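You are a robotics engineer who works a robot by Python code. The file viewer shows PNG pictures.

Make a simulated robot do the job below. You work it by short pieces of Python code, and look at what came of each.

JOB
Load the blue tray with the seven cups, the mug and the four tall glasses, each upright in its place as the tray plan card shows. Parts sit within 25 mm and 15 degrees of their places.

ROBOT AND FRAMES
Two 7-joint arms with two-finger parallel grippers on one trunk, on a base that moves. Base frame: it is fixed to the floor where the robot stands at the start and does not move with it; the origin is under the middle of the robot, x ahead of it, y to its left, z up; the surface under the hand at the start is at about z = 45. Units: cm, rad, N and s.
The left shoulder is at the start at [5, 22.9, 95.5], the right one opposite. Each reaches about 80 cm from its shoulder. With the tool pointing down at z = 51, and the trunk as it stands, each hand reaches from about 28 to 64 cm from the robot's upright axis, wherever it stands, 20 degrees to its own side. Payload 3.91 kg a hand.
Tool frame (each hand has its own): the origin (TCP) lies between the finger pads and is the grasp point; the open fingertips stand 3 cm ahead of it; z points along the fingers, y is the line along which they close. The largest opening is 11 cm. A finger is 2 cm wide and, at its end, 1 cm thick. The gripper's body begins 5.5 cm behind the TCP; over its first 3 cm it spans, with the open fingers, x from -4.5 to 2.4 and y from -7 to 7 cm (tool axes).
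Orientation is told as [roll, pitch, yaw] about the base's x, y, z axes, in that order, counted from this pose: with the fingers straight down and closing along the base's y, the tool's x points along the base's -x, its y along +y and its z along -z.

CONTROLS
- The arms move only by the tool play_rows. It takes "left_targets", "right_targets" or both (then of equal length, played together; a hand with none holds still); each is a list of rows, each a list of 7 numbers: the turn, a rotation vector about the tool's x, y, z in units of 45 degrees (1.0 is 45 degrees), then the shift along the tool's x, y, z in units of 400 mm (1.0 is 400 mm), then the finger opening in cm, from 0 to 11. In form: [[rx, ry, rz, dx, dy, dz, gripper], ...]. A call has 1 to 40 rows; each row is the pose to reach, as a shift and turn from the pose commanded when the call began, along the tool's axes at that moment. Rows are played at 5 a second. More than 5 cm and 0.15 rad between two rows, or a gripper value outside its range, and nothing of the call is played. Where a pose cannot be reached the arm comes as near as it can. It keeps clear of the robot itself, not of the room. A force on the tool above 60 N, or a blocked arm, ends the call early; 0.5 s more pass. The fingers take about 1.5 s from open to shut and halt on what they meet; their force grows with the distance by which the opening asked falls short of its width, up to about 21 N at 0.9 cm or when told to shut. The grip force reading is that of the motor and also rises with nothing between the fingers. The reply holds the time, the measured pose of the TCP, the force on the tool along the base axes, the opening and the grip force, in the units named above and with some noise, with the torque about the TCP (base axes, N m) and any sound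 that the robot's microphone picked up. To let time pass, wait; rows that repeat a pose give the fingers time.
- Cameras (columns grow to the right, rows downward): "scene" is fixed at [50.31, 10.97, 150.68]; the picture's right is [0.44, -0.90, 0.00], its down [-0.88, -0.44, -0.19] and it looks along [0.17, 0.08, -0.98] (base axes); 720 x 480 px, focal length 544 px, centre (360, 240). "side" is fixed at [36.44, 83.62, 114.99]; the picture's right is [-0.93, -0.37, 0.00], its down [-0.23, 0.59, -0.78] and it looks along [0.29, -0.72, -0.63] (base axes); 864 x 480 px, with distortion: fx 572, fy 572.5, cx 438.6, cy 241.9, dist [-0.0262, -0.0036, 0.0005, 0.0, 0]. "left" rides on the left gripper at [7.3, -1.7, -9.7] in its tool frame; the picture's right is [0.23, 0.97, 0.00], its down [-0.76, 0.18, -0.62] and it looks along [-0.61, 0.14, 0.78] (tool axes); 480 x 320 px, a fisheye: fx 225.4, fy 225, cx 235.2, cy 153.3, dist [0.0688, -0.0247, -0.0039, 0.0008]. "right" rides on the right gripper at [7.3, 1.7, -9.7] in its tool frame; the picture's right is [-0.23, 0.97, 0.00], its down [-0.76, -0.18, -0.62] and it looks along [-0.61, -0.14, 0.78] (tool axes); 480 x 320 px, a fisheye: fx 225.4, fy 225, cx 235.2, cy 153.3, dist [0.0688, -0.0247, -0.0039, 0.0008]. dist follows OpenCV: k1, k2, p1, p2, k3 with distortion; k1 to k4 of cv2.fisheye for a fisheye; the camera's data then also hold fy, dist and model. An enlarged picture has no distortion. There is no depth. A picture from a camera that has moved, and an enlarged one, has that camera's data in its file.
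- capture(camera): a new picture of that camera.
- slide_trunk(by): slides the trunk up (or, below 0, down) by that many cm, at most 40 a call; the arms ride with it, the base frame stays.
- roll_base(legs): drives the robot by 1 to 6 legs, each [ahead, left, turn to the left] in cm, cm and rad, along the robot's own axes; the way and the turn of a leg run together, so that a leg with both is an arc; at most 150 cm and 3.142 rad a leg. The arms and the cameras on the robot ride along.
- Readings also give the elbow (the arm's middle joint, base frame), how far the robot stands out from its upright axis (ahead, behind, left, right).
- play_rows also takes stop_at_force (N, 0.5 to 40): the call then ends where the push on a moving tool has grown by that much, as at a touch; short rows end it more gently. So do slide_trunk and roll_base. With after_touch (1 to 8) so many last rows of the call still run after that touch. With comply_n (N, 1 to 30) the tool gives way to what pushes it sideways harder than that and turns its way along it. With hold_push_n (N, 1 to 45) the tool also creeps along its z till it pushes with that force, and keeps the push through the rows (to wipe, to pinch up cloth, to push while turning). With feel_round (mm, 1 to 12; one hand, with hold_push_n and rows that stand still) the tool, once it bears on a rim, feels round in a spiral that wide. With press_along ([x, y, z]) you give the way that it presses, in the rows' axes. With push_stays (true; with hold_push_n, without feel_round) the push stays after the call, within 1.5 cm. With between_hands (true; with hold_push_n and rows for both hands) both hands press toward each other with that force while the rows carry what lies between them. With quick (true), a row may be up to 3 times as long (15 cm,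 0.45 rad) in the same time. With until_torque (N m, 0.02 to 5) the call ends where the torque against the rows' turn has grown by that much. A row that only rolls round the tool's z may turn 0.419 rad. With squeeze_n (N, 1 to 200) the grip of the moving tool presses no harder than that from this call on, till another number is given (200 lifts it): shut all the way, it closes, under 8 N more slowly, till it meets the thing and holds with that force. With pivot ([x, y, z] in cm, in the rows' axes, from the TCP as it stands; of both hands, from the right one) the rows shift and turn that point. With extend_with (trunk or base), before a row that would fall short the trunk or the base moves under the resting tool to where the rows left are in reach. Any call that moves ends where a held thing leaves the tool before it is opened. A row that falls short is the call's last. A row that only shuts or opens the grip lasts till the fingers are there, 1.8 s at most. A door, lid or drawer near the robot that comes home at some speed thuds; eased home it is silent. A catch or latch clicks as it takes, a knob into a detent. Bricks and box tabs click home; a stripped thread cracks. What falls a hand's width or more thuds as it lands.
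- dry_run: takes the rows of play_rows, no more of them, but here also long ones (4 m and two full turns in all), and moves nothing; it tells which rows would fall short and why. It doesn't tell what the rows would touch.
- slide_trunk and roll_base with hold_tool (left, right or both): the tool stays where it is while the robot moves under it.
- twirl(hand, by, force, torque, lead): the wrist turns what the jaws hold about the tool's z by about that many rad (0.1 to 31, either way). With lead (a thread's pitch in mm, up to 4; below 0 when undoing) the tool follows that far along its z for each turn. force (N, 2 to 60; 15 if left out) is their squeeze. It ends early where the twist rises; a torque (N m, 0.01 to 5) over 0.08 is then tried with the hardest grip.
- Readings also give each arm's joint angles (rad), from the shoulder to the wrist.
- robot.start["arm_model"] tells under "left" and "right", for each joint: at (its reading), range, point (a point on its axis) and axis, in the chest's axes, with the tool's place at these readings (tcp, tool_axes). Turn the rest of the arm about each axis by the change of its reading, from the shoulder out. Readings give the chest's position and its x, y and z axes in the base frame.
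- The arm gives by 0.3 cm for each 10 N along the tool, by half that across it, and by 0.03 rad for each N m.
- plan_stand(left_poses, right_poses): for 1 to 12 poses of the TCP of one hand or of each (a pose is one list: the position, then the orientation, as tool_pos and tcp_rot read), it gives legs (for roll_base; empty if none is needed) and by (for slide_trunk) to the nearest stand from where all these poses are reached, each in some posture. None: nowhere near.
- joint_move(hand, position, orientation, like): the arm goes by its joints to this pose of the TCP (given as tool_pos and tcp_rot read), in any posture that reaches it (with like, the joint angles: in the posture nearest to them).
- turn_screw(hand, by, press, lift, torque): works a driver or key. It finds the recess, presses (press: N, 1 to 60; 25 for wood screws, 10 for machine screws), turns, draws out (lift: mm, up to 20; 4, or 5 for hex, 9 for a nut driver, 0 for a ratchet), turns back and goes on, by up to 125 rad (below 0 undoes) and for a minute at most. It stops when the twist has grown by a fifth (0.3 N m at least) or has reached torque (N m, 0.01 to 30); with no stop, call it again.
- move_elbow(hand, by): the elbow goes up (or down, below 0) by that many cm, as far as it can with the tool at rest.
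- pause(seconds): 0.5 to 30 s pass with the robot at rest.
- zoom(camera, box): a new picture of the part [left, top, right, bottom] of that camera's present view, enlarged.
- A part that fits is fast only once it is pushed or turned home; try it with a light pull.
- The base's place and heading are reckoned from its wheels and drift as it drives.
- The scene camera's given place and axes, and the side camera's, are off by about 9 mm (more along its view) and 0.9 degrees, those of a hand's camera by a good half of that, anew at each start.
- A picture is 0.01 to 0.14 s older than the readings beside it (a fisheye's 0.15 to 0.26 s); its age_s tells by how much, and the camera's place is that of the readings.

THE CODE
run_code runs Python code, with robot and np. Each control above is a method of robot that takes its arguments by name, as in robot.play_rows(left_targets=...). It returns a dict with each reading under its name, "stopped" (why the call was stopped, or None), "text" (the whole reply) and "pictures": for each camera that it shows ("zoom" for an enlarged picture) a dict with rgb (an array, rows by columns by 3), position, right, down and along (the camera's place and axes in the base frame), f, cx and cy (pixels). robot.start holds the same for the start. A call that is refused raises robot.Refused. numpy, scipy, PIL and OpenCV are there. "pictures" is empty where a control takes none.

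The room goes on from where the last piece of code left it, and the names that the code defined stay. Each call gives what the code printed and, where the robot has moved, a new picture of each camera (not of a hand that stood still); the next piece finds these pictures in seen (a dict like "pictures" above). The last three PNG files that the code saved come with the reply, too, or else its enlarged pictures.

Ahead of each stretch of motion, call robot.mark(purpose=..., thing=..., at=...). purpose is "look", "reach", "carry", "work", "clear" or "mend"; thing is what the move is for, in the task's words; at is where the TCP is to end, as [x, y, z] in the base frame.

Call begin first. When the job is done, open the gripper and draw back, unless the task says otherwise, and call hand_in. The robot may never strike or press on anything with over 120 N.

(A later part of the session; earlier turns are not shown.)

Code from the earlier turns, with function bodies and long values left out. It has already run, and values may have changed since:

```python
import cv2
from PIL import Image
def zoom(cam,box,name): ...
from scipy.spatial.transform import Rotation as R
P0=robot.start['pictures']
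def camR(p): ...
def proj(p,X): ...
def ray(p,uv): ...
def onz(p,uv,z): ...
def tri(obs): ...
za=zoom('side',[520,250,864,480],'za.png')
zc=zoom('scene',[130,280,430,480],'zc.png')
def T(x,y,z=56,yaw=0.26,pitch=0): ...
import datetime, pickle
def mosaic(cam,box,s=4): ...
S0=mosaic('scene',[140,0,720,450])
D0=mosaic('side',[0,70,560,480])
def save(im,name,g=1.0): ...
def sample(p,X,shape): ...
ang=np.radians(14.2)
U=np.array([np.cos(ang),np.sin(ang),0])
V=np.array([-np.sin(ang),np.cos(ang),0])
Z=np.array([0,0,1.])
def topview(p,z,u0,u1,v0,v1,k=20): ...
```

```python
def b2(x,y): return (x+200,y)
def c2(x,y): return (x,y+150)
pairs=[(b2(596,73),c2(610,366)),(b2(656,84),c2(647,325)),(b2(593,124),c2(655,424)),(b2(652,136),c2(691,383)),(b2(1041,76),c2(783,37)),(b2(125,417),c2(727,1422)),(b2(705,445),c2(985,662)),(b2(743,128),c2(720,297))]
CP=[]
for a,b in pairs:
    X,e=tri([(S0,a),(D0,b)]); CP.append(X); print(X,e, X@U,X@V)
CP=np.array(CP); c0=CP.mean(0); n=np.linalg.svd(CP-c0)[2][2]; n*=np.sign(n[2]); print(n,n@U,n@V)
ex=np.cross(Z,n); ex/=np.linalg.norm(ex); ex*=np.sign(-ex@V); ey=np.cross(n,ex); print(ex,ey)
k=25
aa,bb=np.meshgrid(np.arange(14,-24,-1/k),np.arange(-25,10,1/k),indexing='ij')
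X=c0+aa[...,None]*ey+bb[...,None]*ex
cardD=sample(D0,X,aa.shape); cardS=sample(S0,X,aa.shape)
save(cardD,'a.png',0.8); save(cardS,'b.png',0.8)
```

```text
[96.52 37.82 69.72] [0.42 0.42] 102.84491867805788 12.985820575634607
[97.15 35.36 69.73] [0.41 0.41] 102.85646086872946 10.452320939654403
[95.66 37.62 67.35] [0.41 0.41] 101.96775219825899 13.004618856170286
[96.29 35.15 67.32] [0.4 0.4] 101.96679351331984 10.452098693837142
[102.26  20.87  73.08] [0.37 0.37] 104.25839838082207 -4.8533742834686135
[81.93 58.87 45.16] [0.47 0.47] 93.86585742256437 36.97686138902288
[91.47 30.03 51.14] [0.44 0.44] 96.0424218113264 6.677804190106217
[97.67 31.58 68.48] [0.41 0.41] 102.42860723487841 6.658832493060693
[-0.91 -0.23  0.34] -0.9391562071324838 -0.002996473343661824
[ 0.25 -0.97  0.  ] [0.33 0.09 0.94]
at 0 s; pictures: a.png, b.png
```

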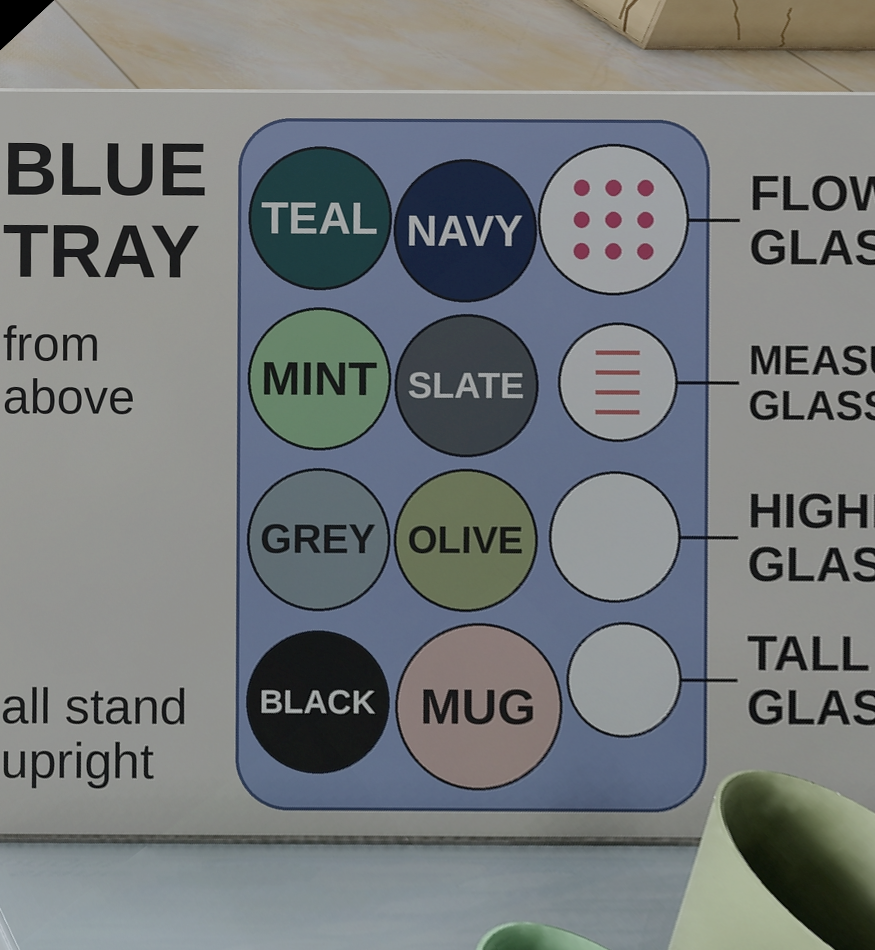

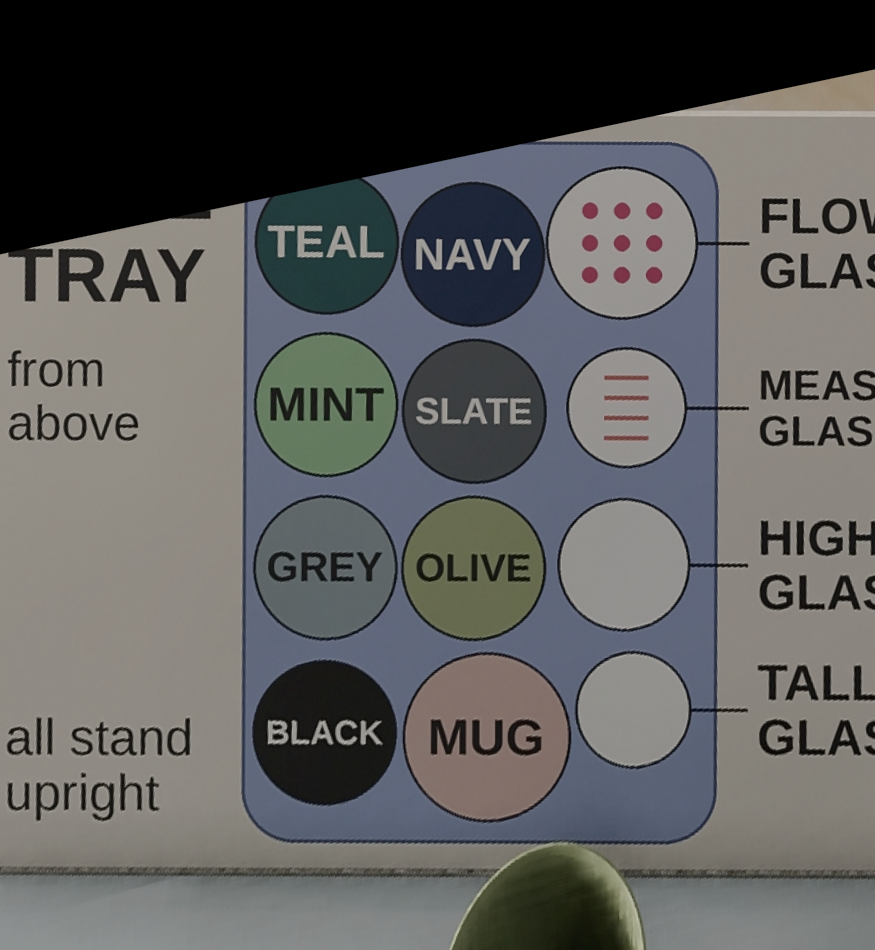

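```python
from scipy.ndimage import map_coordinates, gaussian_filter
def circ(c,r,n=120,a0=0,a1=2*np.pi):
    a=np.linspace(a0,a1,n,endpoint=False)
    return np.array(c)+r*np.stack([np.cos(a),np.sin(a),0*a],1)
def grad_img(p,sig=1.2):
    key='_g%.1f'%sig
    if key not in p:
        im=(p['rgb']/255.)**0.6
        p[key]=np.stack([gaussian_filter(im[...,i],sig) for i in range(3)],-1).astype(np.float32)
    return p[key]
def samp(im,uv):
    return np.stack([map_coordinates(im[...,i],[uv[:,1],uv[:,0]],order=1,mode='nearest') for i in range(3)],1)
def edge_score(p,c,r,sig=1.2,d=0.05,cap=0.15):
    im=grad_img(p,sig)
    a=samp(im,proj(p,circ(c,r+d))); b=samp(im,proj(p,circ(c,r-d)))
    return np.minimum(np.linalg.norm(a-b,axis=1),cap).mean()
from scipy.optimize import minimize
def fit_rim(p,c,r,z=None,win=0.7,fixr=False,rw=0.25,sig=1.2,d=0.05):
    c=np.array(c,float)
    if z is not None: c[2]=z
    best=[]
    st=0.1
    for dx in np.arange(-win,win+1e-6,st):
        for dy in np.arange(-win,win+1e-6,st):
            for rr in ([r] if fixr else np.arange(r-rw,r+rw+1e-6,0.1)):
                best.append((edge_score(p,c+[dx,dy,0],rr,sig,max(d,0.08)),dx,dy,rr))
    best.sort(reverse=True); out=[]
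    for s,dx,dy,rr in best[:4]:
        f=lambda x:-edge_score(p,c+[x[0],x[1],0],r if fixr else x[2],sig,d)
        x0=np.array([dx,dy,rr])
        o=minimize(f,x0,method='Nelder-Mead',options=dict(initial_simplex=np.vstack([x0,x0+0.05*np.eye(3)]),xatol=2e-3,fatol=1e-6))
        out.append((-o.fun,c+[o.x[0],o.x[1],0],r if fixr else o.x[2]))
    out.sort(key=lambda t:-t[0]); return out[0][1],out[0][2],out[0][0]
def draw(p,circles,name=None,g=0.7,crop=None,col=(255,255,0),scale=1):
    im=(255*(p['rgb']/255.)**g).astype(np.uint8).copy()
    if scale!=1: im=cv2.resize(im,None,fx=scale,fy=scale,interpolation=cv2.INTER_CUBIC)
    for c,r in circles:
        for q in (proj(p,circ(c,r,48))+0.5)*scale-0.5:
            if np.all(np.abs(q)<1e4): cv2.circle(im,(int(round(q[0]*16)),int(round(q[1]*16))),16,col,-1,cv2.LINE_AA,4)
    if crop: im=im[crop[1]:crop[3],crop[0]:crop[2]]
    if name: Image.fromarray(im).save(name)
    return im
init={'mint':([74.02,44.61,54.69],3.55),'olive':([81.46,33.72,54.62],3.55),'black':([79.28,23.56,54.45],3.55),'teal':([69.14,19.17,54.42],3.55),'grey':([65.87,29.87,54.63],3.55),'navy':([59.17,42.12,54.63],3.55),'slate':([48.52,42.66,54.64],3.55),'mug':([58.94,16.45,54.87],4.12),'flower':([87.31,15.71,57.51],3.75),'meas':([89.69,8.86,57.47],2.95),'g3':([91.49,2.76,57.87],2.85),'g4':([92.94,-3.62,56.6],3.2)}
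F0={}
for k,(c,r) in init.items():
    a=fit_rim(S0,c,r); b=fit_rim(D0,c,r); F0[k]=(a,b)
    print(k,a[0],round(a[1],2),round(a[2],3),'|',b[0],round(b[1],2),round(b[2],3))
draw(S0,[v[0][:2] for v in F0.values()],'a.png',crop=[100,440,1750,1300])
draw(D0,[v[1][:2] for v in F0.values()],'b.png',crop=[950,200,2100,1500])
```

```text
mint [73.6  44.52 54.69] 3.39 0.142 | [74.47 44.68 54.69] 3.46 0.141
olive [81.13 33.59 54.62] 3.41 0.143 | [82.   33.65 54.62] 3.45 0.133
black [78.81 23.42 54.45] 3.54 0.15 | [79.83 23.29 54.45] 3.48 0.133
teal [68.94 19.18 54.42] 3.46 0.144 | [69.78 18.89 54.42] 3.45 0.131
grey [65.51 29.91 54.63] 3.35 0.143 | [66.44 29.87 54.63] 3.46 0.139
navy [58.74 42.01 54.63] 3.57 0.15 | [59.66 42.05 54.63] 3.47 0.143
slate [48.13 42.74 54.64] 3.37 0.148 | [48.94 42.65 54.64] 3.52 0.147
mug [58.55 16.45 54.87] 4.01 0.15 | [59.37 16.48 54.87] 4.02 0.15
flower [86.88 15.62 57.51] 3.74 0.113 | [87.93 15.53 57.51] 4.0 0.102
meas [89.32  8.85 57.47] 2.86 0.055 | [90.32  8.38 57.47] 2.82 0.05
g3 [91.11  2.67 57.87] 2.77 0.056 | [91.98  2.68 57.87] 2.95 0.062
g4 [92.59 -3.7  56.6 ] 3.07 0.06 | [93.36 -3.5  56.6 ] 3.24 0.062
at 0 s; pictures: a.png, b.png
```

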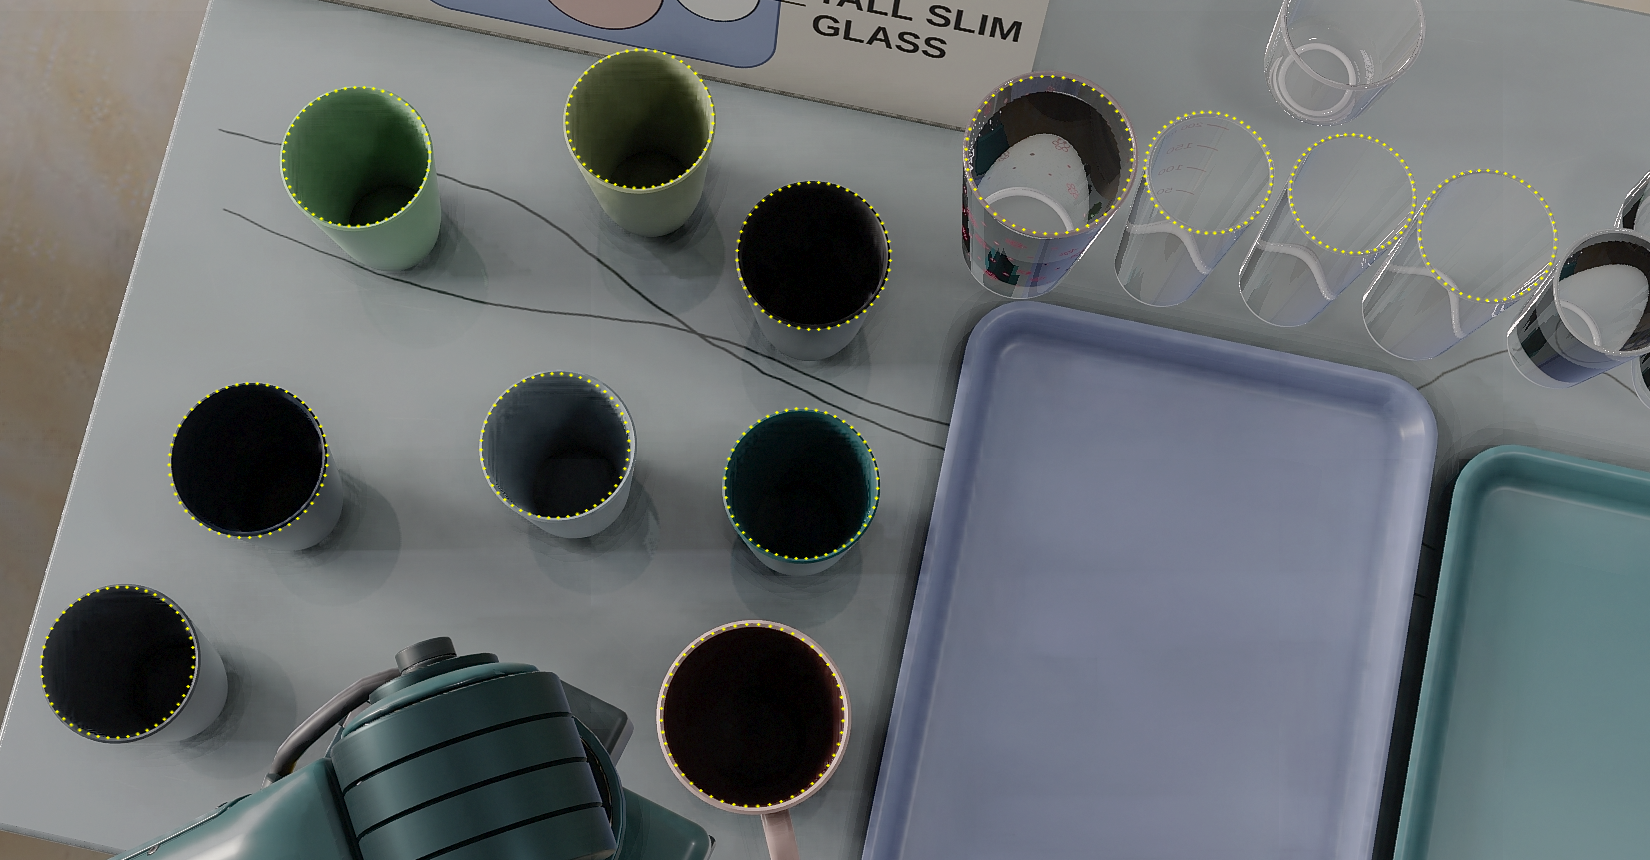

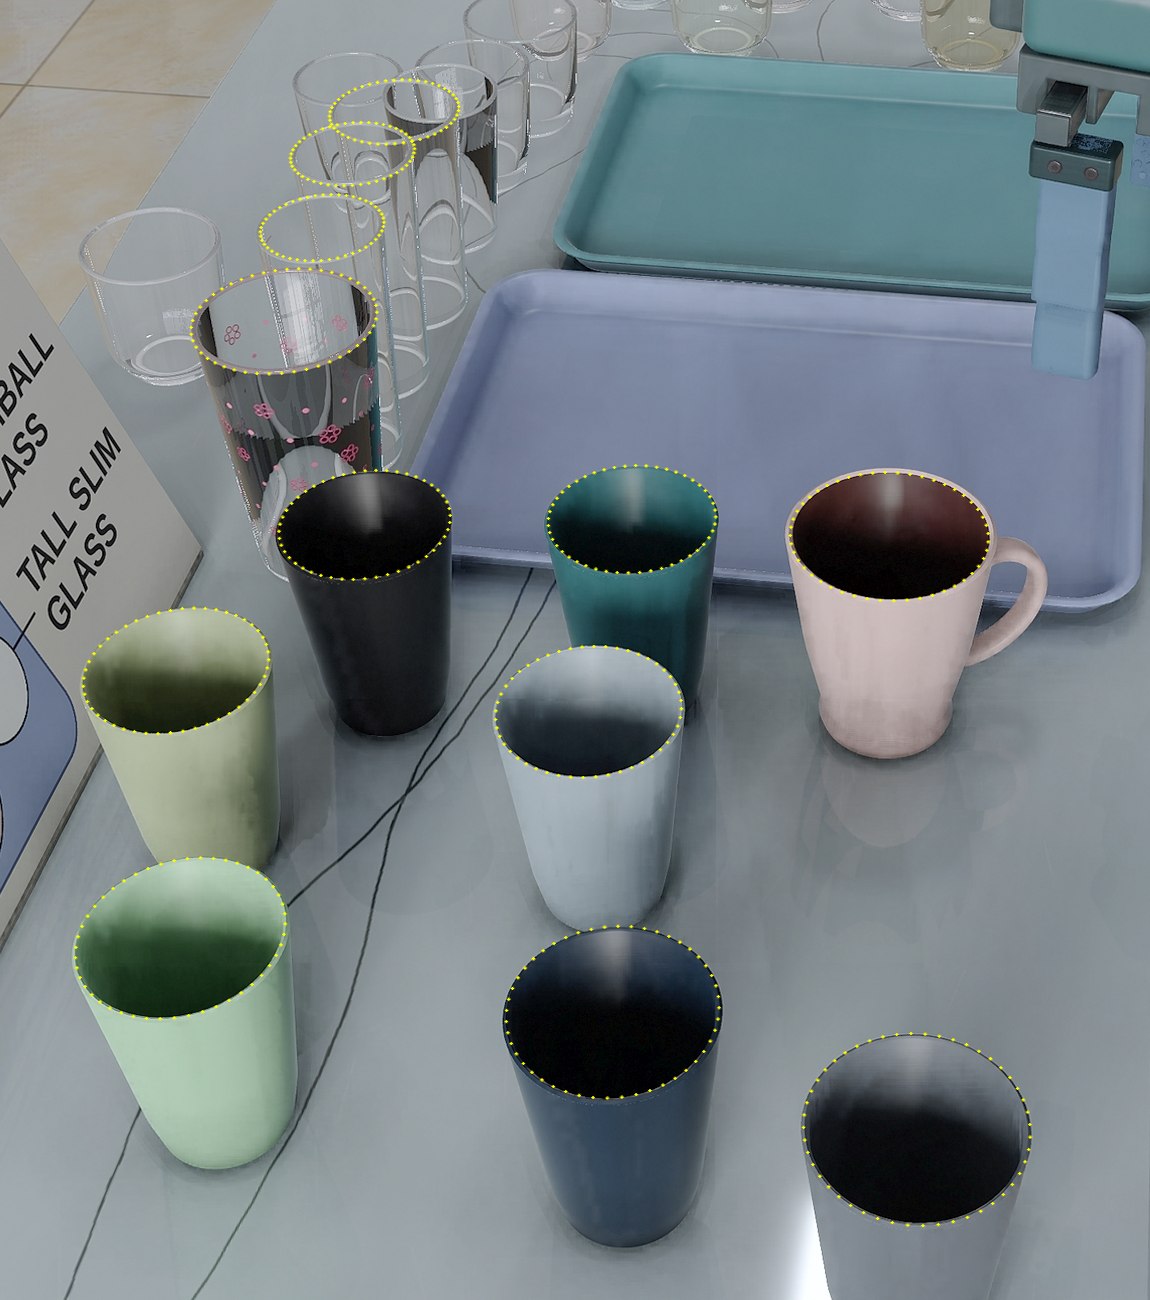

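```python
AM=robot.start['arm_model']['left']
q0=np.array(AM['at']); AX=np.array(AM['axis']); AX/=np.linalg.norm(AX,axis=1)[:,None]; PT=np.array(AM['point']); RG=np.array(AM['range'])
def rodr(a,t):
    K=np.array([[0,-a[2],a[1]],[a[2],0,-a[0]],[-a[1],a[0],0]]); return np.eye(3)+np.sin(t)*K+(1-np.cos(t))*K@K
R0=np.diag([-1.,1,-1])
def fk(q):
    Rm=np.eye(3); t=np.zeros(3); ax=[];pt=[]
    for i in range(7):
        ax.append(Rm@AX[i]); pt.append(Rm@PT[i]+t)
        Ri=rodr(AX[i],q[i]-q0[i]); t=t+Rm@(PT[i]-Ri@PT[i]); Rm=Rm@Ri
    return Rm@np.array(AM['tcp'])+t, Rm@R0, np.array(ax),np.array(pt)
def Rtool(rpy): return R.from_euler('xyz',rpy).as_matrix()@R0
def ik(p,Rt,q=None,it=60,null=0.05):
    q=q0.copy() if q is None else q.copy()
    mid=RG.mean(1); half=(RG[:,1]-RG[:,0])/2
    for i in range(it):
        pp,RR,ax,pt=fk(q)
        e=np.r_[(p-pp)/30,R.from_matrix(Rt@RR.T).as_rotvec()]
        J=np.vstack([np.cross(ax,pp-pt).T/30,ax.T])
        Ji=J.T@np.linalg.inv(J@J.T+1e-3*np.eye(6))
        s=(q-mid)/half
        dq=Ji@e+(np.eye(7)-np.linalg.pinv(J)@J)@(-null*4*s**7/half)
        dq*=min(1,0.4/np.abs(dq).max())
        q=np.clip(q+dq,RG[:,0],RG[:,1])
    pp,RR,ax,pt=fk(q)
    return q,np.linalg.norm(p-pp),np.min(np.minimum(q-RG[:,0],RG[:,1]-q)),pt[3]
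TC=np.array([68.9,0.4,0]); 
tr=onz(S0,proj(S0,[(88-(63+836)/2/22)*U+(-2-(59+585)/2/22)*V+45*Z]),47)[0]; print(tr,tr@U,tr@V)
pts={k:np.array(v[0]) for k,v in init.items()}
for n,(a,b,z) in {'FL':(-7.6,13,55.2),'FR':(7.2,13,58),'NL':(-7.6,-11,55.2),'NM':(0.3,-13,55.2),'NR':(7.5,-10,58)}.items():
    pts[n]=tr*[1,1,0]+b*U-a*V+z*Z
def evalstand(ub,vb,h,dz,verbose=False):
    b=ub*U+vb*V+(95.42+dz)*Z; Rb=R.from_euler('z',h).as_matrix()
    worst=9; far=0
    for k,p in pts.items():
        for up in (0,13.5):
            pl=Rb.T@(p+up*Z-b)
            q,e,m,el=ik(pl,Rtool([0,0,np.arctan2(pl[1]-22.9,pl[0]-5)*1.0]),it=40)
            d=np.linalg.norm(pl+[0,0,19]-np.array([5,22.9,0]))
            if verbose: print(k,up,q,round(e,2),round(m,2),round(d,1),Rb@el+b)
            worst=min(worst,m-e); far=max(far,d)
    return worst,far
for h,ub in ((-0.5,15),(-0.7,16),(-0.9,17.5),(-1.05,18.5)):
    for vb in (-10,-15,-20):
        print(h,ub,vb,[np.round(evalstand(ub,vb,h,dz),2) for dz in (-8,0,5)])
```

```text
[69.22  0.65 47.  ] 67.26696039454775 -16.353655531608712
-0.5 15 -10 [array([-2.49, 63.59]), array([-4.45, 65.55]), array([-6.19, 67.23])]
-0.5 15 -15 [array([-0.14, 61.41]), array([-2.39, 63.44]), array([-3.94, 65.18])]
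-0.5 15 -20 [array([-0.72, 59.58]), array([-1.41, 61.85]), array([-4.46, 63.78])]
-0.7 16 -10 [array([-2.97, 58.89]), array([-1.24, 61.  ]), array([-6.51, 62.8 ])]
-0.7 16 -15 [array([-5.03, 56.89]), array([-3.4 , 59.08]), array([ 0.01, 60.94])]
-0.7 16 -20 [array([-6.7 , 59.25]), array([-5.08, 61.6 ]), array([-4.13, 63.54])]
-0.9 17.5 -10 [array([-8.65, 54.46]), array([-12.29,  56.74]), array([-17.87,  58.67])]
-0.9 17.5 -15 [array([-10.19,  56.72]), array([-15.53,  59.17]), array([-19.61,  61.18])]
-0.9 17.5 -20 [array([-7.24, 59.96]), array([-17.2 ,  62.28]), array([-20.76,  64.2 ])]
-1.05 18.5 -10 [array([-12.77,  54.69]), array([-17.93,  57.23]), array([-21.38,  59.3 ])]
-1.05 18.5 -15 [array([-14.66,  57.91]), array([-19.46,  60.31]), array([-22.44,  62.28])]
-1.05 18.5 -20 [array([-17.46,  61.36]), array([-21.11,  63.63]), array([-23.51,  65.51])]
at 0 s; pictures: none, as the robot has not moved
```

```python
SH=np.array([5,22.9,0.]); EL0=PT[3]; WR0=PT[5]
print(np.linalg.norm(EL0-SH),np.linalg.norm(WR0-EL0))
# offsets of elbow from axis 3 / axis 5
print(np.linalg.norm(np.cross(EL0-PT[2],AX[2])),np.linalg.norm(np.cross(SH-PT[2],AX[2])),np.linalg.norm(np.cross(EL0-PT[4],AX[4])),np.linalg.norm(np.cross(WR0-PT[4],AX[4])))
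rng=np.random.default_rng(0)
def ikm(p,Rt,n=8):
    best=None
    for i in range(n):
        qs=q0 if i==0 else rng.uniform(RG[:,0]*0.7,RG[:,1]*0.7)
        r=ik(p,Rt,qs,it=50)
        if best is None or r[2]-r[1]>best[2]-best[1]: best=r
    return best
def show(ub,vb,h,dz):
    b=ub*U+vb*V+(95.42+dz)*Z; Rb=R.from_euler('z',h).as_matrix(); print('stand',b,h)
    for k,p in pts.items():
        if k in('grey','teal','black','meas','g3','navy'): continue
        for up in (0,13.5):
            pl=Rb.T@(p+up*Z-b)
            q,e,m,el=ikm(pl,Rtool([0,0,np.arctan2(pl[1]-22.9,pl[0]-5)*1.0]))
            d=np.linalg.norm(pl+[0,0,19]-np.array([5,22.9,0]))
            print(k,up,pl,q,round(e,2),round(m,2),round(d,1),Rb@el+b)
show(17,-13,-0.8,-3)
```

```text
31.063225846650248 30.059404518386586
2.002059447503855 0.0032630300027962134 2.0056159986638233 0.007527226176071969
stand [19.67 -8.43 92.42] -0.8
mint 0 [ -0.18  75.94 -37.73] [ 0.57  0.96  2.2   0.92 -1.   -1.47 -0.41] 0.0 0.37 56.5 [63.92 16.61 77.86]
mint 13.5 [ -0.18  75.94 -24.23] [-0.57  1.99 -1.63  1.14 -2.39 -1.02 -0.38] 0.0 0.47 53.6 [ 64.47  20.06 101.67]
olive 0 [ 12.81  73.69 -37.8 ] [-0.54  0.91  0.92  1.05  0.96 -1.51  0.46] 0.0 0.49 54.7 [52.21 27.44 76.51]
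olive 13.5 [ 12.81  73.69 -24.3 ] [ 0.85  2.01 -1.53  1.26  2.09 -1.1   0.55] 0.0 0.56 51.7 [54.49 30.14 99.91]
slate 0 [-16.55  56.29 -37.78] [-0.26  1.7  -2.1   1.67  1.49  0.78  2.16] 0.0 0.47 44.0 [61.51 25.8  94.86]
slate 13.5 [-16.55  56.29 -24.28] [1.94 1.25 1.48 1.84 1.53 1.29 2.19] 0.0 0.67 40.1 [66.14 19.76 95.42]
mug 0 [  9.51  45.51 -37.55] [ 0.24  1.97 -1.57  2.26  0.7  -0.38  2.28] 0.0 0.25 29.6 [ 58.93  26.12 102.33]
mug 13.5 [  9.51  45.51 -24.05] [ 0.82  2.48 -1.6   2.48  1.55 -0.8   1.37] 0.0 0.03 23.6 [ 42.51  30.5  108.25]
flower 0 [ 29.81  65.34 -34.91] [ 0.05  1.59 -0.64  1.26  1.79 -1.02  0.66] 0.0 0.98 51.7 [62.97 24.37 91.87]
flower 13.5 [ 29.81  65.34 -21.41] [ 0.43  1.82 -0.81  1.4   1.87 -1.26  0.68] 0.0 0.75 49.2 [60.45 26.09 98.62]
g4 0 [ 47.6   55.91 -35.82] [ 0.76  0.97 -0.68  0.92  1.13 -1.45  0.44] 0.0 0.55 56.5 [67.13 11.14 80.  ]
g4 13.5 [ 47.6   55.91 -22.32] [ 1.73  0.16  1.94  1.11 -1.9  -1.3  -0.53] 0.0 0.56 54.0 [ 65.35 -12.91  96.57]
FL 0 [ 27.92  56.93 -37.22] [-0.06  1.71 -0.73  1.62  1.71 -0.79  0.92] 0.0 0.86 44.9 [62.89 24.28 95.21]
FL 13.5 [ 27.92  56.93 -23.72] [ 0.56  1.92 -1.01  1.79  1.8  -1.11  0.89] 0.0 0.65 41.3 [ 58.2   27.4  100.66]
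FR 0 [ 40.74  49.54 -34.42] [ 0.87  1.33 -1.21  1.51 -1.71  1.24 -2.32] 0.0 0.68 47.2 [66.1  19.17 86.97]
FR 13.5 [ 40.74  49.54 -20.92] [ 1.44  1.44 -1.48  1.64  1.55 -1.53  0.84] 0.0 0.48 44.6 [65.6 20.9 91.8]
NL 0 [ 15.93  36.14 -37.22] [-0.25  1.79 -0.86  2.43  0.69 -0.74  2.07] 0.0 0.08 25.0 [63.32 23.36 97.31]
NL 13.5 [ 15.93  36.14 -23.72] [ 1.3   2.13 -1.65  2.51 -1.75  1.32  3.  ] 5.43 0.0 17.8 [49.19 33.23 96.23]
NM 0 [ 21.78  30.46 -37.22] [-0.12  1.39 -0.66  2.4   0.84 -1.22  1.43] 0.0 0.12 25.9 [61.87 24.48 85.63]
NM 13.5 [ 21.78  30.46 -23.72] [-0.66  1.28  0.48  2.51  1.29 -1.68  1.33] 3.83 0.0 19.0 [58.71 27.29 85.09]
NR 0 [ 29.51  29.46 -34.42] [ 0.28  1.22 -0.75  2.26  1.02 -1.46  1.16] 0.0 0.25 29.7 [63.41 20.58 81.47]
NR 13.5 [ 29.51  29.46 -20.92] [ 0.7   1.37 -0.73  2.41  1.46 -1.67  1.23] 0.0 0.1 25.5 [65.37 20.58 87.62]
at 0 s; pictures: none, as the robot has not moved
```

```python
res=[]
lift={'NL':6,'NM':6,'NR':8}
for us in np.arange(33,43,1.):
  for vs in np.arange(-14,8,1.):
    for zs in (87,91,95.4,99):
        s=us*U+vs*V+zs*Z
        far=max(np.linalg.norm(p+19.3*Z-s) for p in pts.values())
        near=min(np.linalg.norm(p+(19.3+lift.get(k,12))*Z-s) for k,p in pts.items())
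        res.append((min(60.3-far,near-22.5),us,vs,zs,far,near))
res.sort(reverse=True)
for r in res[:10]: print(np.round(r,1))
for r in [r for r in res if r[3]==95.4][:6]: print(np.round(r,1))
print('cabinet',onz(P0['side'],[(270,60),(470,68),(560,97),(840,100)],0))
print('sofa',onz(P0['scene'],[(115,140),(20,479)],20),onz(P0['scene'],[(115,140),(20,479)],0))
```

```text
[ 2.  41.  -4.  99.  57.9 24.5]
[ 1.9 40.  -5.  99.  58.4 24.9]
[ 1.9 40.  -6.  99.  58.4 24.8]
[ 1.8 41.  -3.  99.  58.3 24.3]
[ 1.8 41.  -5.  99.  57.6 24.3]
[ 1.6 41.  -6.  99.  57.7 24.1]
[ 1.6 41.  -2.  99.  58.7 24.2]
[ 1.6 41.  -7.  99.  58.3 24.1]
[ 1.5 40.  -4.  99.  58.8 25.1]
[ 1.5 41.  -8.  99.  58.8 24. ]
[ 1.4 38.  -5.  95.4 58.8 23.9]
[ 1.2 38.  -6.  95.4 58.5 23.7]
[ 1.2 39.  -2.  95.4 59.1 23.8]
[ 1.1 38.  -7.  95.4 59.  23.6]
[ 1.1 38.  -4.  95.4 59.2 24. ]
[ 1.  39.  -3.  95.4 58.7 23.5]
cabinet [[ 227.08 -156.03   -0.  ]
 [ 125.4  -184.19    0.  ]
 [  75.38 -167.47   -0.  ]
 [ -47.67 -215.16    0.  ]]
sofa [[ 68.44  89.37  20.  ]
 [-10.31  66.46  20.  ]] [[ 71.22 101.36   0.  ]
 [-19.59  74.95   0.  ]]
at 0 s; pictures: none, as the robot has not moved
```

```python
def ik2(p,Rt,q,it=25):
    q=q.copy(); mid=RG.mean(1); half=(RG[:,1]-RG[:,0])/2
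    for i in range(it):
        pp,RR,ax,pt=fk(q)
        e=np.r_[(p-pp)/30,R.from_matrix(Rt@RR.T).as_rotvec()]
        J=np.vstack([np.cross(ax,pp-pt).T/30,ax.T])
        Ji=J.T@np.linalg.inv(J@J.T+1e-3*np.eye(6)); s=(q-mid)/half
        dq=Ji@e+(np.eye(7)-np.linalg.pinv(J)@J)@(-0.3*s**9/half-0.03*(q-q0)*[1,1,1,0,1,0,0])
        dq*=min(1,0.3/np.abs(dq).max()); q=np.clip(q+dq,RG[:,0],RG[:,1])
    pp,RR,ax,pt=fk(q)
    return q,np.linalg.norm(p-pp),pt[3]
def stand_from_sh(us,vs,h):
    s=us*U+vs*V; return s-R.from_euler('z',h).apply([5,22.9,0])
def simpath(us,vs,h,dz,seq):
    b=stand_from_sh(us,vs,h)+(95.42+dz)*Z; Rb=R.from_euler('z',h).as_matrix(); print('stand',b,h,'u',b@U,'knee u',b@U+29.9*np.cos(0.707+h-ang))
    q=q0.copy(); p=fk(q)[0]; y=0
    for k,up,yaw in seq:
        pl=Rb.T@(pts[k]+up*Z-b); yl=yaw+ang-h; me=0; mj=0
        n=int(np.linalg.norm(pl-p)/4)+2
        for s in np.linspace(0,1,n)[1:]:
            qn,e,el=ik2(p+(pl-p)*s,Rtool([0,0,y+(yl-y)*s]),q,12); me=max(me,e); mj=max(mj,np.abs(qn-q).max()); q=qn
        p,y=pl,yl
        print(k,up,q,'err',round(me,2),'step',round(mj,2),'elbow',Rb@el+b)
seq=[('navy',12,0),('navy',0,0),('FL',12,0),('slate',12,0),('slate',0,0),('olive',0,0),('mug',5,0),('mug',0,0),('NM',4,0),('NM',0,0),('flower',0,-1.57),('g4',0,-1.57),('NR',5,-0.8),('NR',0,-0.8),('mint',0,0),('NL',4,0.8),('NL',0,0.8)]
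for h in (-0.6,-0.8): simpath(38,-4,h,0,seq)
```

```text
stand [ 20.76 -10.63  95.42] -0.6 u 17.52037939577115 knee u 47.124336097453984
navy 12 [ 1.04  2.32 -1.89  1.69  1.94 -0.85  0.02] err 0.0 step 0.22 elbow [ 37.18  35.03 104.86]
navy 0 [ 1.2   2.03 -2.31  1.48  2.04 -0.55 -0.04] err 0.0 step 0.17 elbow [43.84 35.74 98.69]
FL 12 [ 0.82  1.54 -1.09  1.69  1.52 -1.3   1.  ] err 0.0 step 0.2 elbow [57.47 29.47 94.2 ]
slate 12 [ 0.86  2.48 -2.08  1.85  2.14 -0.59 -0.26] err 0.0 step 0.18 elbow [ 34.07  32.61 110.01]
slate 0 [ 1.2   2.25 -2.45  1.65  1.97 -0.42 -0.14] err 0.0 step 0.12 elbow [ 37.16  36.05 100.68]
olive 0 [ 0.61  1.47 -1.41  0.92  2.05 -0.9   0.12] err 0.0 step 0.18 elbow [57.73 28.95 91.45]
mug 5 [ 0.52  1.92 -1.51  2.28  1.08 -0.66  1.46] err 0.0 step 0.26 elbow [ 51.13  32.44 103.1 ]
mug 0 [ 0.46  1.77 -1.55  2.17  0.93 -0.61  1.59] err 0.0 step 0.08 elbow [53.72 31.87 99.14]
NM 4 [ 0.57  1.28 -1.25  2.36  0.91 -1.33  1.97] err 0.0 step 0.15 elbow [59.53 25.87 86.67]
NM 0 [ 0.49  1.22 -1.27  2.26  0.82 -1.26  1.96] err 0.0 step 0.05 elbow [59.19 25.25 84.64]
flower 0 [ 0.67  1.25 -0.98  1.11  1.46 -1.21 -0.92] err 0.0 step 0.33 elbow [60.7  24.76 87.18]
g4 0 [ 0.99  0.66 -0.88  0.62  1.07 -1.37 -0.86] err 0.0 step 0.16 elbow [65.95  7.72 82.45]
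NR 5 [ 0.65  1.06 -1.04  2.22  1.07 -1.57  1.09] err 0.0 step 0.34 elbow [61.62 20.97 82.87]
NR 0 [ 0.6   1.03 -1.13  2.12  0.96 -1.46  1.06] err 0.0 step 0.06 elbow [61.09 20.64 81.55]
mint 0 [ 0.5   1.56 -1.73  0.81  2.66 -0.8  -0.38] err 0.0 step 0.27 elbow [56.   30.53 93.2 ]
NL 4 [ 0.55  1.59 -1.39  2.41  0.9  -1.04  2.66] err 0.0 step 0.32 elbow [56.13 30.52 94.57]
NL 0 [ 0.45  1.5  -1.38  2.31  0.8  -0.99  2.69] err 0.0 step 0.05 elbow [56.97 29.64 91.86]
stand [17.91 -6.92 95.42] -0.8 u 15.663471774620318 knee u 43.84348291383194
navy 12 [ 0.97  2.44 -2.04  1.69  2.11 -0.73 -0.07] err 0.0 step 0.23 elbow [ 39.96  34.06 107.3 ]
navy 0 [ 1.36  2.26 -2.42  1.48  1.95 -0.6   0.  ] err 0.0 step 0.17 elbow [42.59 36.03 97.95]
FL 12 [ 0.83  1.74 -1.25  1.69  1.65 -1.15  1.  ] err 0.0 step 0.16 elbow [58.48 28.47 98.2 ]
slate 12 [ 0.83  2.56 -2.27  1.85  2.37 -0.49 -0.42] err 0.0 step 0.2 elbow [ 37.35  32.05 111.45]
slate 0 [ 1.26  2.43 -2.55  1.65  2.   -0.41 -0.15] err 0.0 step 0.13 elbow [ 37.58  36.03 100.84]
olive 0 [ 0.77  1.59 -1.89  0.92  2.48 -0.78 -0.02] err 0.0 step 0.22 elbow [60.46 26.66 93.93]
mug 5 [ 0.48  2.02 -1.63  2.28  1.02 -0.5   1.63] err 0.0 step 0.26 elbow [ 54.67  29.46 105.63]
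mug 0 [ 0.45  1.85 -1.69  2.17  0.83 -0.47  1.82] err 0.0 step 0.1 elbow [ 57.46  28.8  101.24]
NM 4 [ 0.56  1.44 -1.28  2.36  0.94 -1.18  2.08] err 0.0 step 0.15 elbow [62.27 23.99 90.58]
NM 0 [ 0.48  1.36 -1.3   2.26  0.85 -1.13  2.09] err 0.0 step 0.05 elbow [62.31 23.15 88.23]
flower 0 [ 0.6   1.45 -1.13  1.11  1.73 -1.05 -0.93] err 0.0 step 0.35 elbow [62.42 23.94 91.22]
g4 0 [ 0.91  0.84 -0.86  0.62  1.17 -1.34 -0.85] err 0.0 step 0.16 elbow [66.27  7.97 83.2 ]
NR 5 [ 0.59  1.26 -0.99  2.22  1.13 -1.44  1.15] err 0.0 step 0.34 elbow [63.55 20.53 86.74]
NR 0 [ 0.54  1.2  -1.08  2.12  1.03 -1.34  1.14] err 0.0 step 0.06 elbow [63.29 19.84 84.97]
mint 0 [ 1.46  1.75 -2.57  0.84  2.75 -0.79 -0.41] err 7.82 step 0.27 elbow [56.7  30.08 94.25]
NL 4 [ 0.6   1.72 -1.52  2.41  0.88 -0.9   2.79] err 0.0 step 0.4 elbow [59.   28.05 97.73]
NL 0 [ 0.51  1.61 -1.53  2.31  0.77 -0.86  2.85] err 0.0 step 0.06 elbow [60.37 26.8  94.9 ]
at 0 s; pictures: none, as the robot has not moved
```

```python
r=robot.zoom(camera='left',box=[60,30,420,270]); L0=r['pictures']['zoom']; print({a:b for a,b in L0.items() if a!='rgb'}); save(L0['rgb'],'a.png',0.7); print(r['text'])
r=robot.zoom(camera='left',box=[70,70,190,150]); La=r['pictures']['zoom']; print({a:b for a,b in La.items() if a!='rgb'}); save(La['rgb'],'b.png',0.7)
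r=robot.zoom(camera='left',box=[280,100,400,180]); Lb=r['pictures']['zoom']; print({a:b for a,b in Lb.items() if a!='rgb'}); save(Lb['rgb'],'c.png',0.7)
```

```text
{'position': array([43.11, 17.4 , 84.94]), 'right': array([-0.23,  0.97, -0.  ]), 'down': array([0.76, 0.18, 0.62]), 'along': array([ 0.61,  0.14, -0.78]), 'f': 215.9, 'cx': 229.5, 'cy': 245.5, 'age_s': 0.192}
0.96 times; it has an f, cx and cy of its own
{'position': array([43.11, 17.4 , 84.94]), 'right': array([-0.23,  0.97, -0.  ]), 'down': array([0.76, 0.18, 0.62]), 'along': array([ 0.61,  0.14, -0.78]), 'f': 679.0, 'cx': 617.6, 'cy': 401.0, 'age_s': 0.192}
{'position': array([43.11, 17.4 , 84.94]), 'right': array([-0.23,  0.97, -0.  ]), 'down': array([0.76, 0.18, 0.62]), 'along': array([ 0.61,  0.14, -0.78]), 'f': 707.8, 'cx': -142.6, 'cy': 290.8, 'age_s': 0.192}
at 0 s; pictures: a.png, b.png, c.png
```

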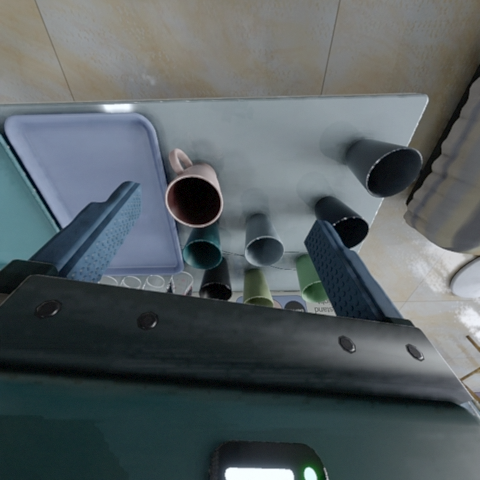

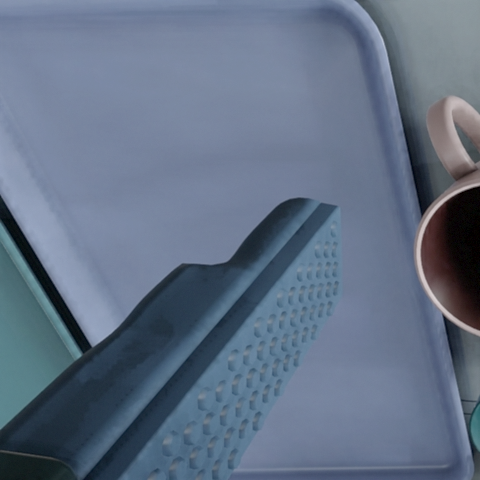

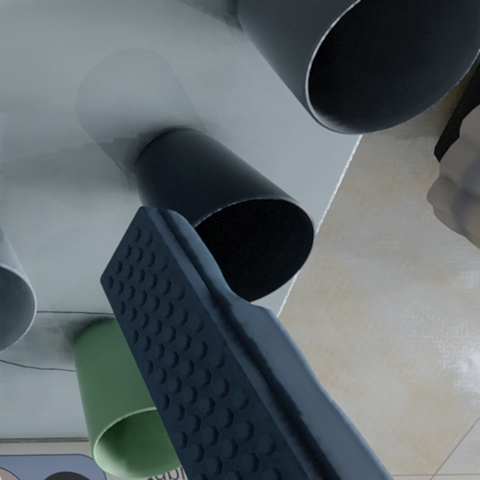

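```python
np.set_printoptions(precision=3,suppress=True)
st=robot.start
tp=np.array(st['left_tool_pos']); Rt=Rtool(st['left_tcp_rot'])
print(Rt.T@(La['position']-tp),(camR(La)@Rt))
def totool(p,tp,Rt):
    q=dict(p); q['position']=Rt.T@(p['position']-tp)
    for k in('right','down','along'): q[k]=Rt.T@p[k]
    return q
Lat,Lbt=totool(La,tp,Rt),totool(Lb,tp,Rt)
print(proj(Lat,[(1,-5.5,3),(-1,-5.5,3)]),proj(Lbt,[(1,5.5,3),(-1,5.5,3)]))
def onax(p,uv,ax,val):
    d=ray(p,uv); o=np.array(p['position']); return o+d*((val-o[ax])/d[:,ax])[:,None]
print(onax(Lat,[(341,207),(321,203),(300,198),(280,203),(228,262),(183,265),(130,315),(92,348),(0,428)],0,1.0))
print(onax(Lbt,[(139,208),(158,208),(178,212),(235,293),(268,309),(320,385),(390,478)],0,1.0))
print(onax(Lat,[(341,207),(338,300)],2,3.0),onax(Lbt,[(139,208),(101,279)],2,3.0))
```

```text
[ 7.27  -1.85  -9.762] [[ 0.226  0.974  0.002]
 [-0.762  0.179 -0.622]
 [-0.607  0.139  0.783]]
[[365.001 206.084]
 [364.961 293.772]] [[133.225 202.395]
 [ 92.373 276.404]]
[[ 1.    -5.878  2.747]
 [ 1.    -6.246  2.738]
 [ 1.    -6.641  2.76 ]
 [ 1.    -6.868  2.392]
 [ 1.    -6.784  0.057]
 [ 1.    -7.301 -0.275]
 [ 1.    -7.289 -1.744]
 [ 1.    -7.313 -2.56 ]
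 [ 1.    -7.358 -4.137]]
[[ 1.     5.564  2.8  ]
 [ 1.     6.059  2.982]
 [ 1.     6.525  2.993]
 [ 1.     6.611  0.279]
 [ 1.     7.123 -0.033]
 [ 1.     7.094 -1.911]
 [ 1.     7.181 -3.669]]
[[ 0.873 -5.96   3.   ]
 [-1.288 -6.066  3.   ]] [[ 0.9    5.682  3.   ]
 [-1.026  5.722  3.   ]]
at 0 s; pictures: none, as the robot has not moved
```

```python
h=-0.7
b=stand_from_sh(38.5,-3.5,h); print(b,b@U,b@U+29.9*np.cos(0.707+h-ang))
d=b[:2]-np.array([0.11,-0.02])
M=np.array([[np.sin(h)/h,-(1-np.cos(h))/h],[(1-np.cos(h))/h,np.sin(h)/h]])
al=np.linalg.solve(M,d); print(al)
hp=b+R.from_euler('z',h).apply([50.3,19.26,75.18])
robot.mark(purpose='reach',thing='navy cup (stand within reach of cups, glasses and blue tray)',at=[float(x) for x in hp])
r=robot.roll_base(legs=[[float(al[0]),float(al[1]),h]]); print(r['text']); last=r
```

```text
[19.605 -8.243  0.   ] 16.98443739044812 46.021485604587184
[21.571 -1.061]
t: 2.3
left_tool_pos: [70.08, -25.03, 75.32]
left_tcp_rot: [0.001, -0.001, -0.683]
left_ft_force: [1.5, -0.7, 0.2]
left_wrist_torque: [-0.01, -0.02, -0.01]
left_opening: 11.0
left_gripper_force: 0.2
left_joint angles: [1.026, 0.524, -0.794, 1.593, 1.065, -2.011, 0.768]
left_elbow: [65.05, 2.4, 82.18]
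right_tool_pos: [46.15, -57.49, 75.27]
right_tcp_rot: [0.001, 0.001, -0.684]
right_ft_force: [0.8, 0.0, 0.0]
right_wrist_torque: [-0.02, -0.03, 0.02]
right_opening: 11.01
right_gripper_force: 0.1
right_joint angles: [1.066, 0.536, -0.812, 1.494, 1.065, -1.972, 0.686]
right_elbow: [18.16, -56.01, 83.58]
trunk travel left (down, up): [-17.5, 32.8]
robot x, y, heading: [19.18, -7.91, -0.676]
stands out: [57.2, 29.5, 44.6, 45.0]
chest position: [18.91, -8.07, 95.41]
chest axes: [[0.7747, -0.6323, 0.0002], [0.6323, 0.7747, -0.0001], [-0.0001, 0.0002, 1.0]]
at 2 s; pictures: scene, right, left, side
```

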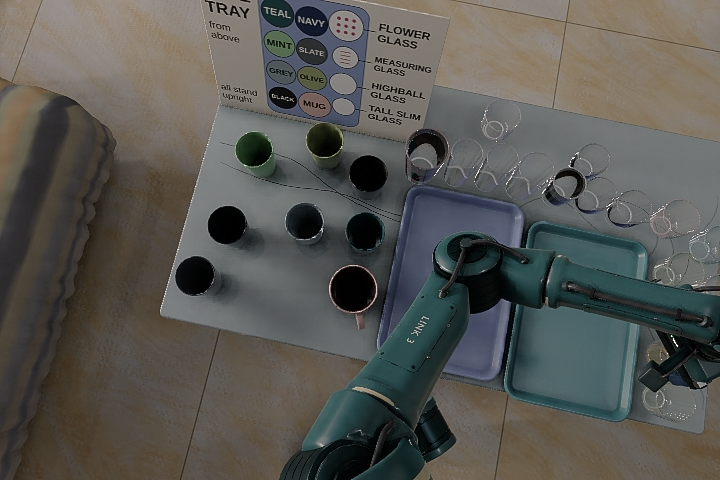

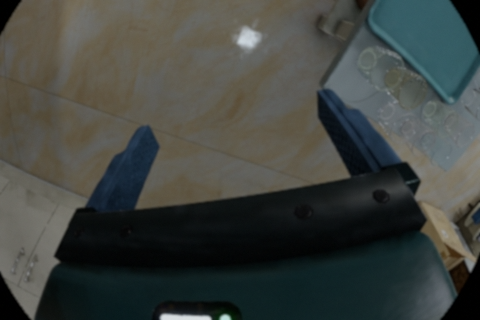

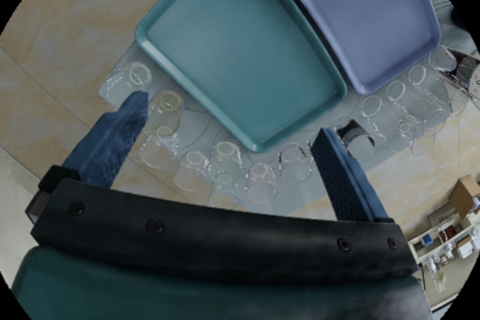

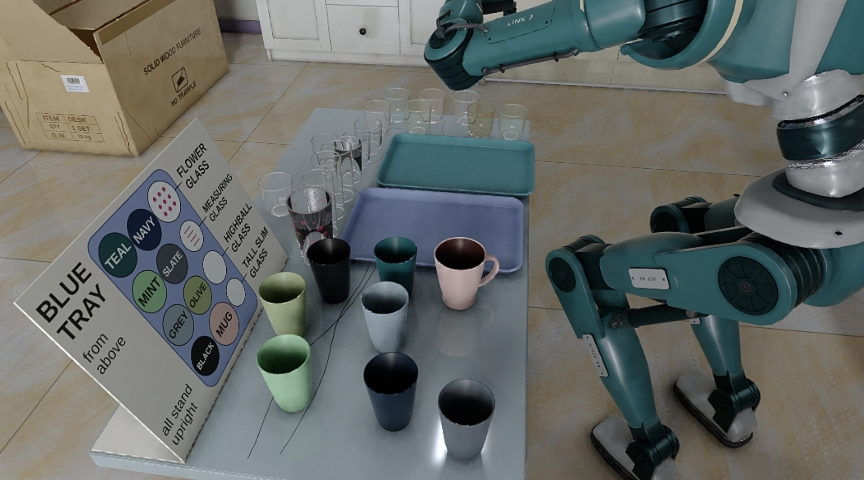

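```python
from scipy.interpolate import CubicSpline
LOG=[]
def state(r): return np.array(r['left_tool_pos'],float),Rtool(r['left_tcp_rot'])
def handmosaic(f=650,boxes=None):
    if boxes is None:
        boxes=[[x,y,x+120,y+120] for y in (0,100) for x in (20,120,220,320)]
    ims=[robot.zoom(camera='left',box=b)['pictures']['zoom'] for b in boxes]
    w,h=1700,1050; cx,cy=850,720
    out=np.zeros((h,w,3),np.uint8)
    ims.sort(key=lambda p:p['f'])
    for p in ims:
        k=f/p['f']; M=np.array([[k,0,cx-k*p['cx']],[0,k,cy-k*p['cy']]])
        wi=cv2.warpAffine(p['rgb'],M,(w,h),flags=cv2.INTER_CUBIC)
        m=np.zeros(p['rgb'].shape[:2],np.uint8); m[3:-3,3:-3]=255
        m=cv2.warpAffine(m,M,(w,h),flags=cv2.INTER_NEAREST)>0
        out[m]=wi[m]
    p=ims[0]
    return dict(position=p['position'],right=p['right'],down=p['down'],along=p['along'],f=f,cx=cx,cy=cy,rgb=out,cam='left')
def yaw_of(Rt): return R.from_matrix(Rt@R0).as_euler('xyz')[2]
def mkpath(p0,way,blend=4.0):
    # polyline with rounded corners, dense
    P=[np.array(p0,float)]+[np.array(w,float) for w in way]
    out=[P[0]]
    for i in range(1,len(P)-1):
        a,b,c=P[i-1],P[i],P[i+1]; bl=blend[i-1] if hasattr(blend,'__len__') else blend
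        la,lc=np.linalg.norm(b-a),np.linalg.norm(c-b)
        da=min(bl,la*(1 if i==1 else 0.5)); dc=min(bl,lc*(1 if i==len(P)-2 else 0.5))
        s,e=b+(a-b)/la*da,b+(c-b)/lc*dc
        for t in np.linspace(0,1,20): out.append((1-t)**2*s+2*t*(1-t)*b+t*t*e)
    out.append(P[-1]); out=np.array(out)
    s=np.r_[0,np.cumsum(np.linalg.norm(np.diff(out,axis=0),axis=1))]
    ss=np.linspace(0,s[-1],400)
    return np.stack([np.interp(ss,s,out[:,i]) for i in range(3)],1),ss
def plan(way,yaw=None,op=None,blend=4.0,vmax=4.0,v0=1.0,v1=0.7,acc=0.7,yawspan=(0,1),opspan=(0,0.5),op0=None,hold=0,r=None,wmax=0.13):
    p0,Rt0=state(last if r is None else r); y0=yaw_of(Rt0)
    if yaw is None: yaw=y0
    op0=OPEN[0] if op0 is None else op0
    if op is None: op=op0
    pp,ss=mkpath(p0,way,blend); L=ss[-1]
    def ramp(span):
        t=np.clip((ss/L-span[0])/(span[1]-span[0]),0,1); return 0.5*t+0.5*(3*t*t-2*t**3)
    yy=y0+(yaw-y0)*ramp(yawspan); oo=op0+(op-op0)*ramp(opspan)
    v=np.minimum(vmax,np.minimum(np.sqrt(v0**2+2*acc*ss),np.sqrt(v1**2+2*acc*(L-ss))))
    dt=np.maximum(np.diff(ss)/(0.5*(v[1:]+v[:-1])),np.abs(np.diff(yy))/wmax)
    t=np.r_[0,np.cumsum(dt)]; n=max(1,int(np.ceil(t[-1]))); tt=np.linspace(0,t[-1],n+1)[1:]
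    poses=[(np.array([np.interp(x,t,pp[:,i]) for i in range(3)]),float(np.interp(x,t,yy)),float(np.interp(x,t,oo))) for x in tt]
    poses+= [poses[-1]]*hold
    return poses
def torows(poses,r=None):
    p0,Rt0=state(last if r is None else r); rows=[]
    for p,y,o in poses:
        rv=R.from_matrix(Rt0.T@Rtool([0,0,y])).as_rotvec()/(np.pi/4)
        rows.append([float(x) for x in np.r_[rv,Rt0.T@(p-p0)/40,o]])
    return rows
OPEN=[11.0]
def brief(r):
    print('t',r['t'],'stop',r['stopped'],'pos',r['left_tool_pos'],'rot',r['left_tcp_rot'],'F',r['left_ft_force'],'open',r['left_opening'],'grip',r['left_gripper_force'],'\n q',r['left_joint angles'],'chest',r['chest position'])
    ex=[l for l in r['text'].split('\n') if not l.startswith(('t:','left_','right_','trunk travel','robot x','stands out','chest '))]
    if ex: print(' ',ex)
def play(poses,**kw):
    global last
    r=robot.play_rows(left_targets=torows(poses),**kw); last=r; OPEN[0]=poses[-1][2]; LOG.append({k:v for k,v in r.items() if k!='pictures'}); brief(r); return r
def dry(poses): print(len(poses),robot.dry_run(left_targets=torows(poses))['text'])
def snap(name,hand=True):
    d=dict(name=name,r={k:v for k,v in last.items() if k!='pictures'})
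    if hand: d['H']=handmosaic()
    SN[name]=d; return d
SN={}
d=snap('s1'); save(d['H']['rgb'],'a.png',0.7)
d['S']=mosaic('scene',[560,270,720,420]); save(d['S']['rgb'],'b.png',0.6)
ps=plan([(74,5,69),(66,30,66),(59.2,42.1,62),(59.2,42.1,55)],yaw=0.25,blend=[15,8,3],yawspan=(0,0.7)); dry(ps)
```

```text
23 every row is in reach
at 2 s; pictures: scene, side, a.png, b.png
```

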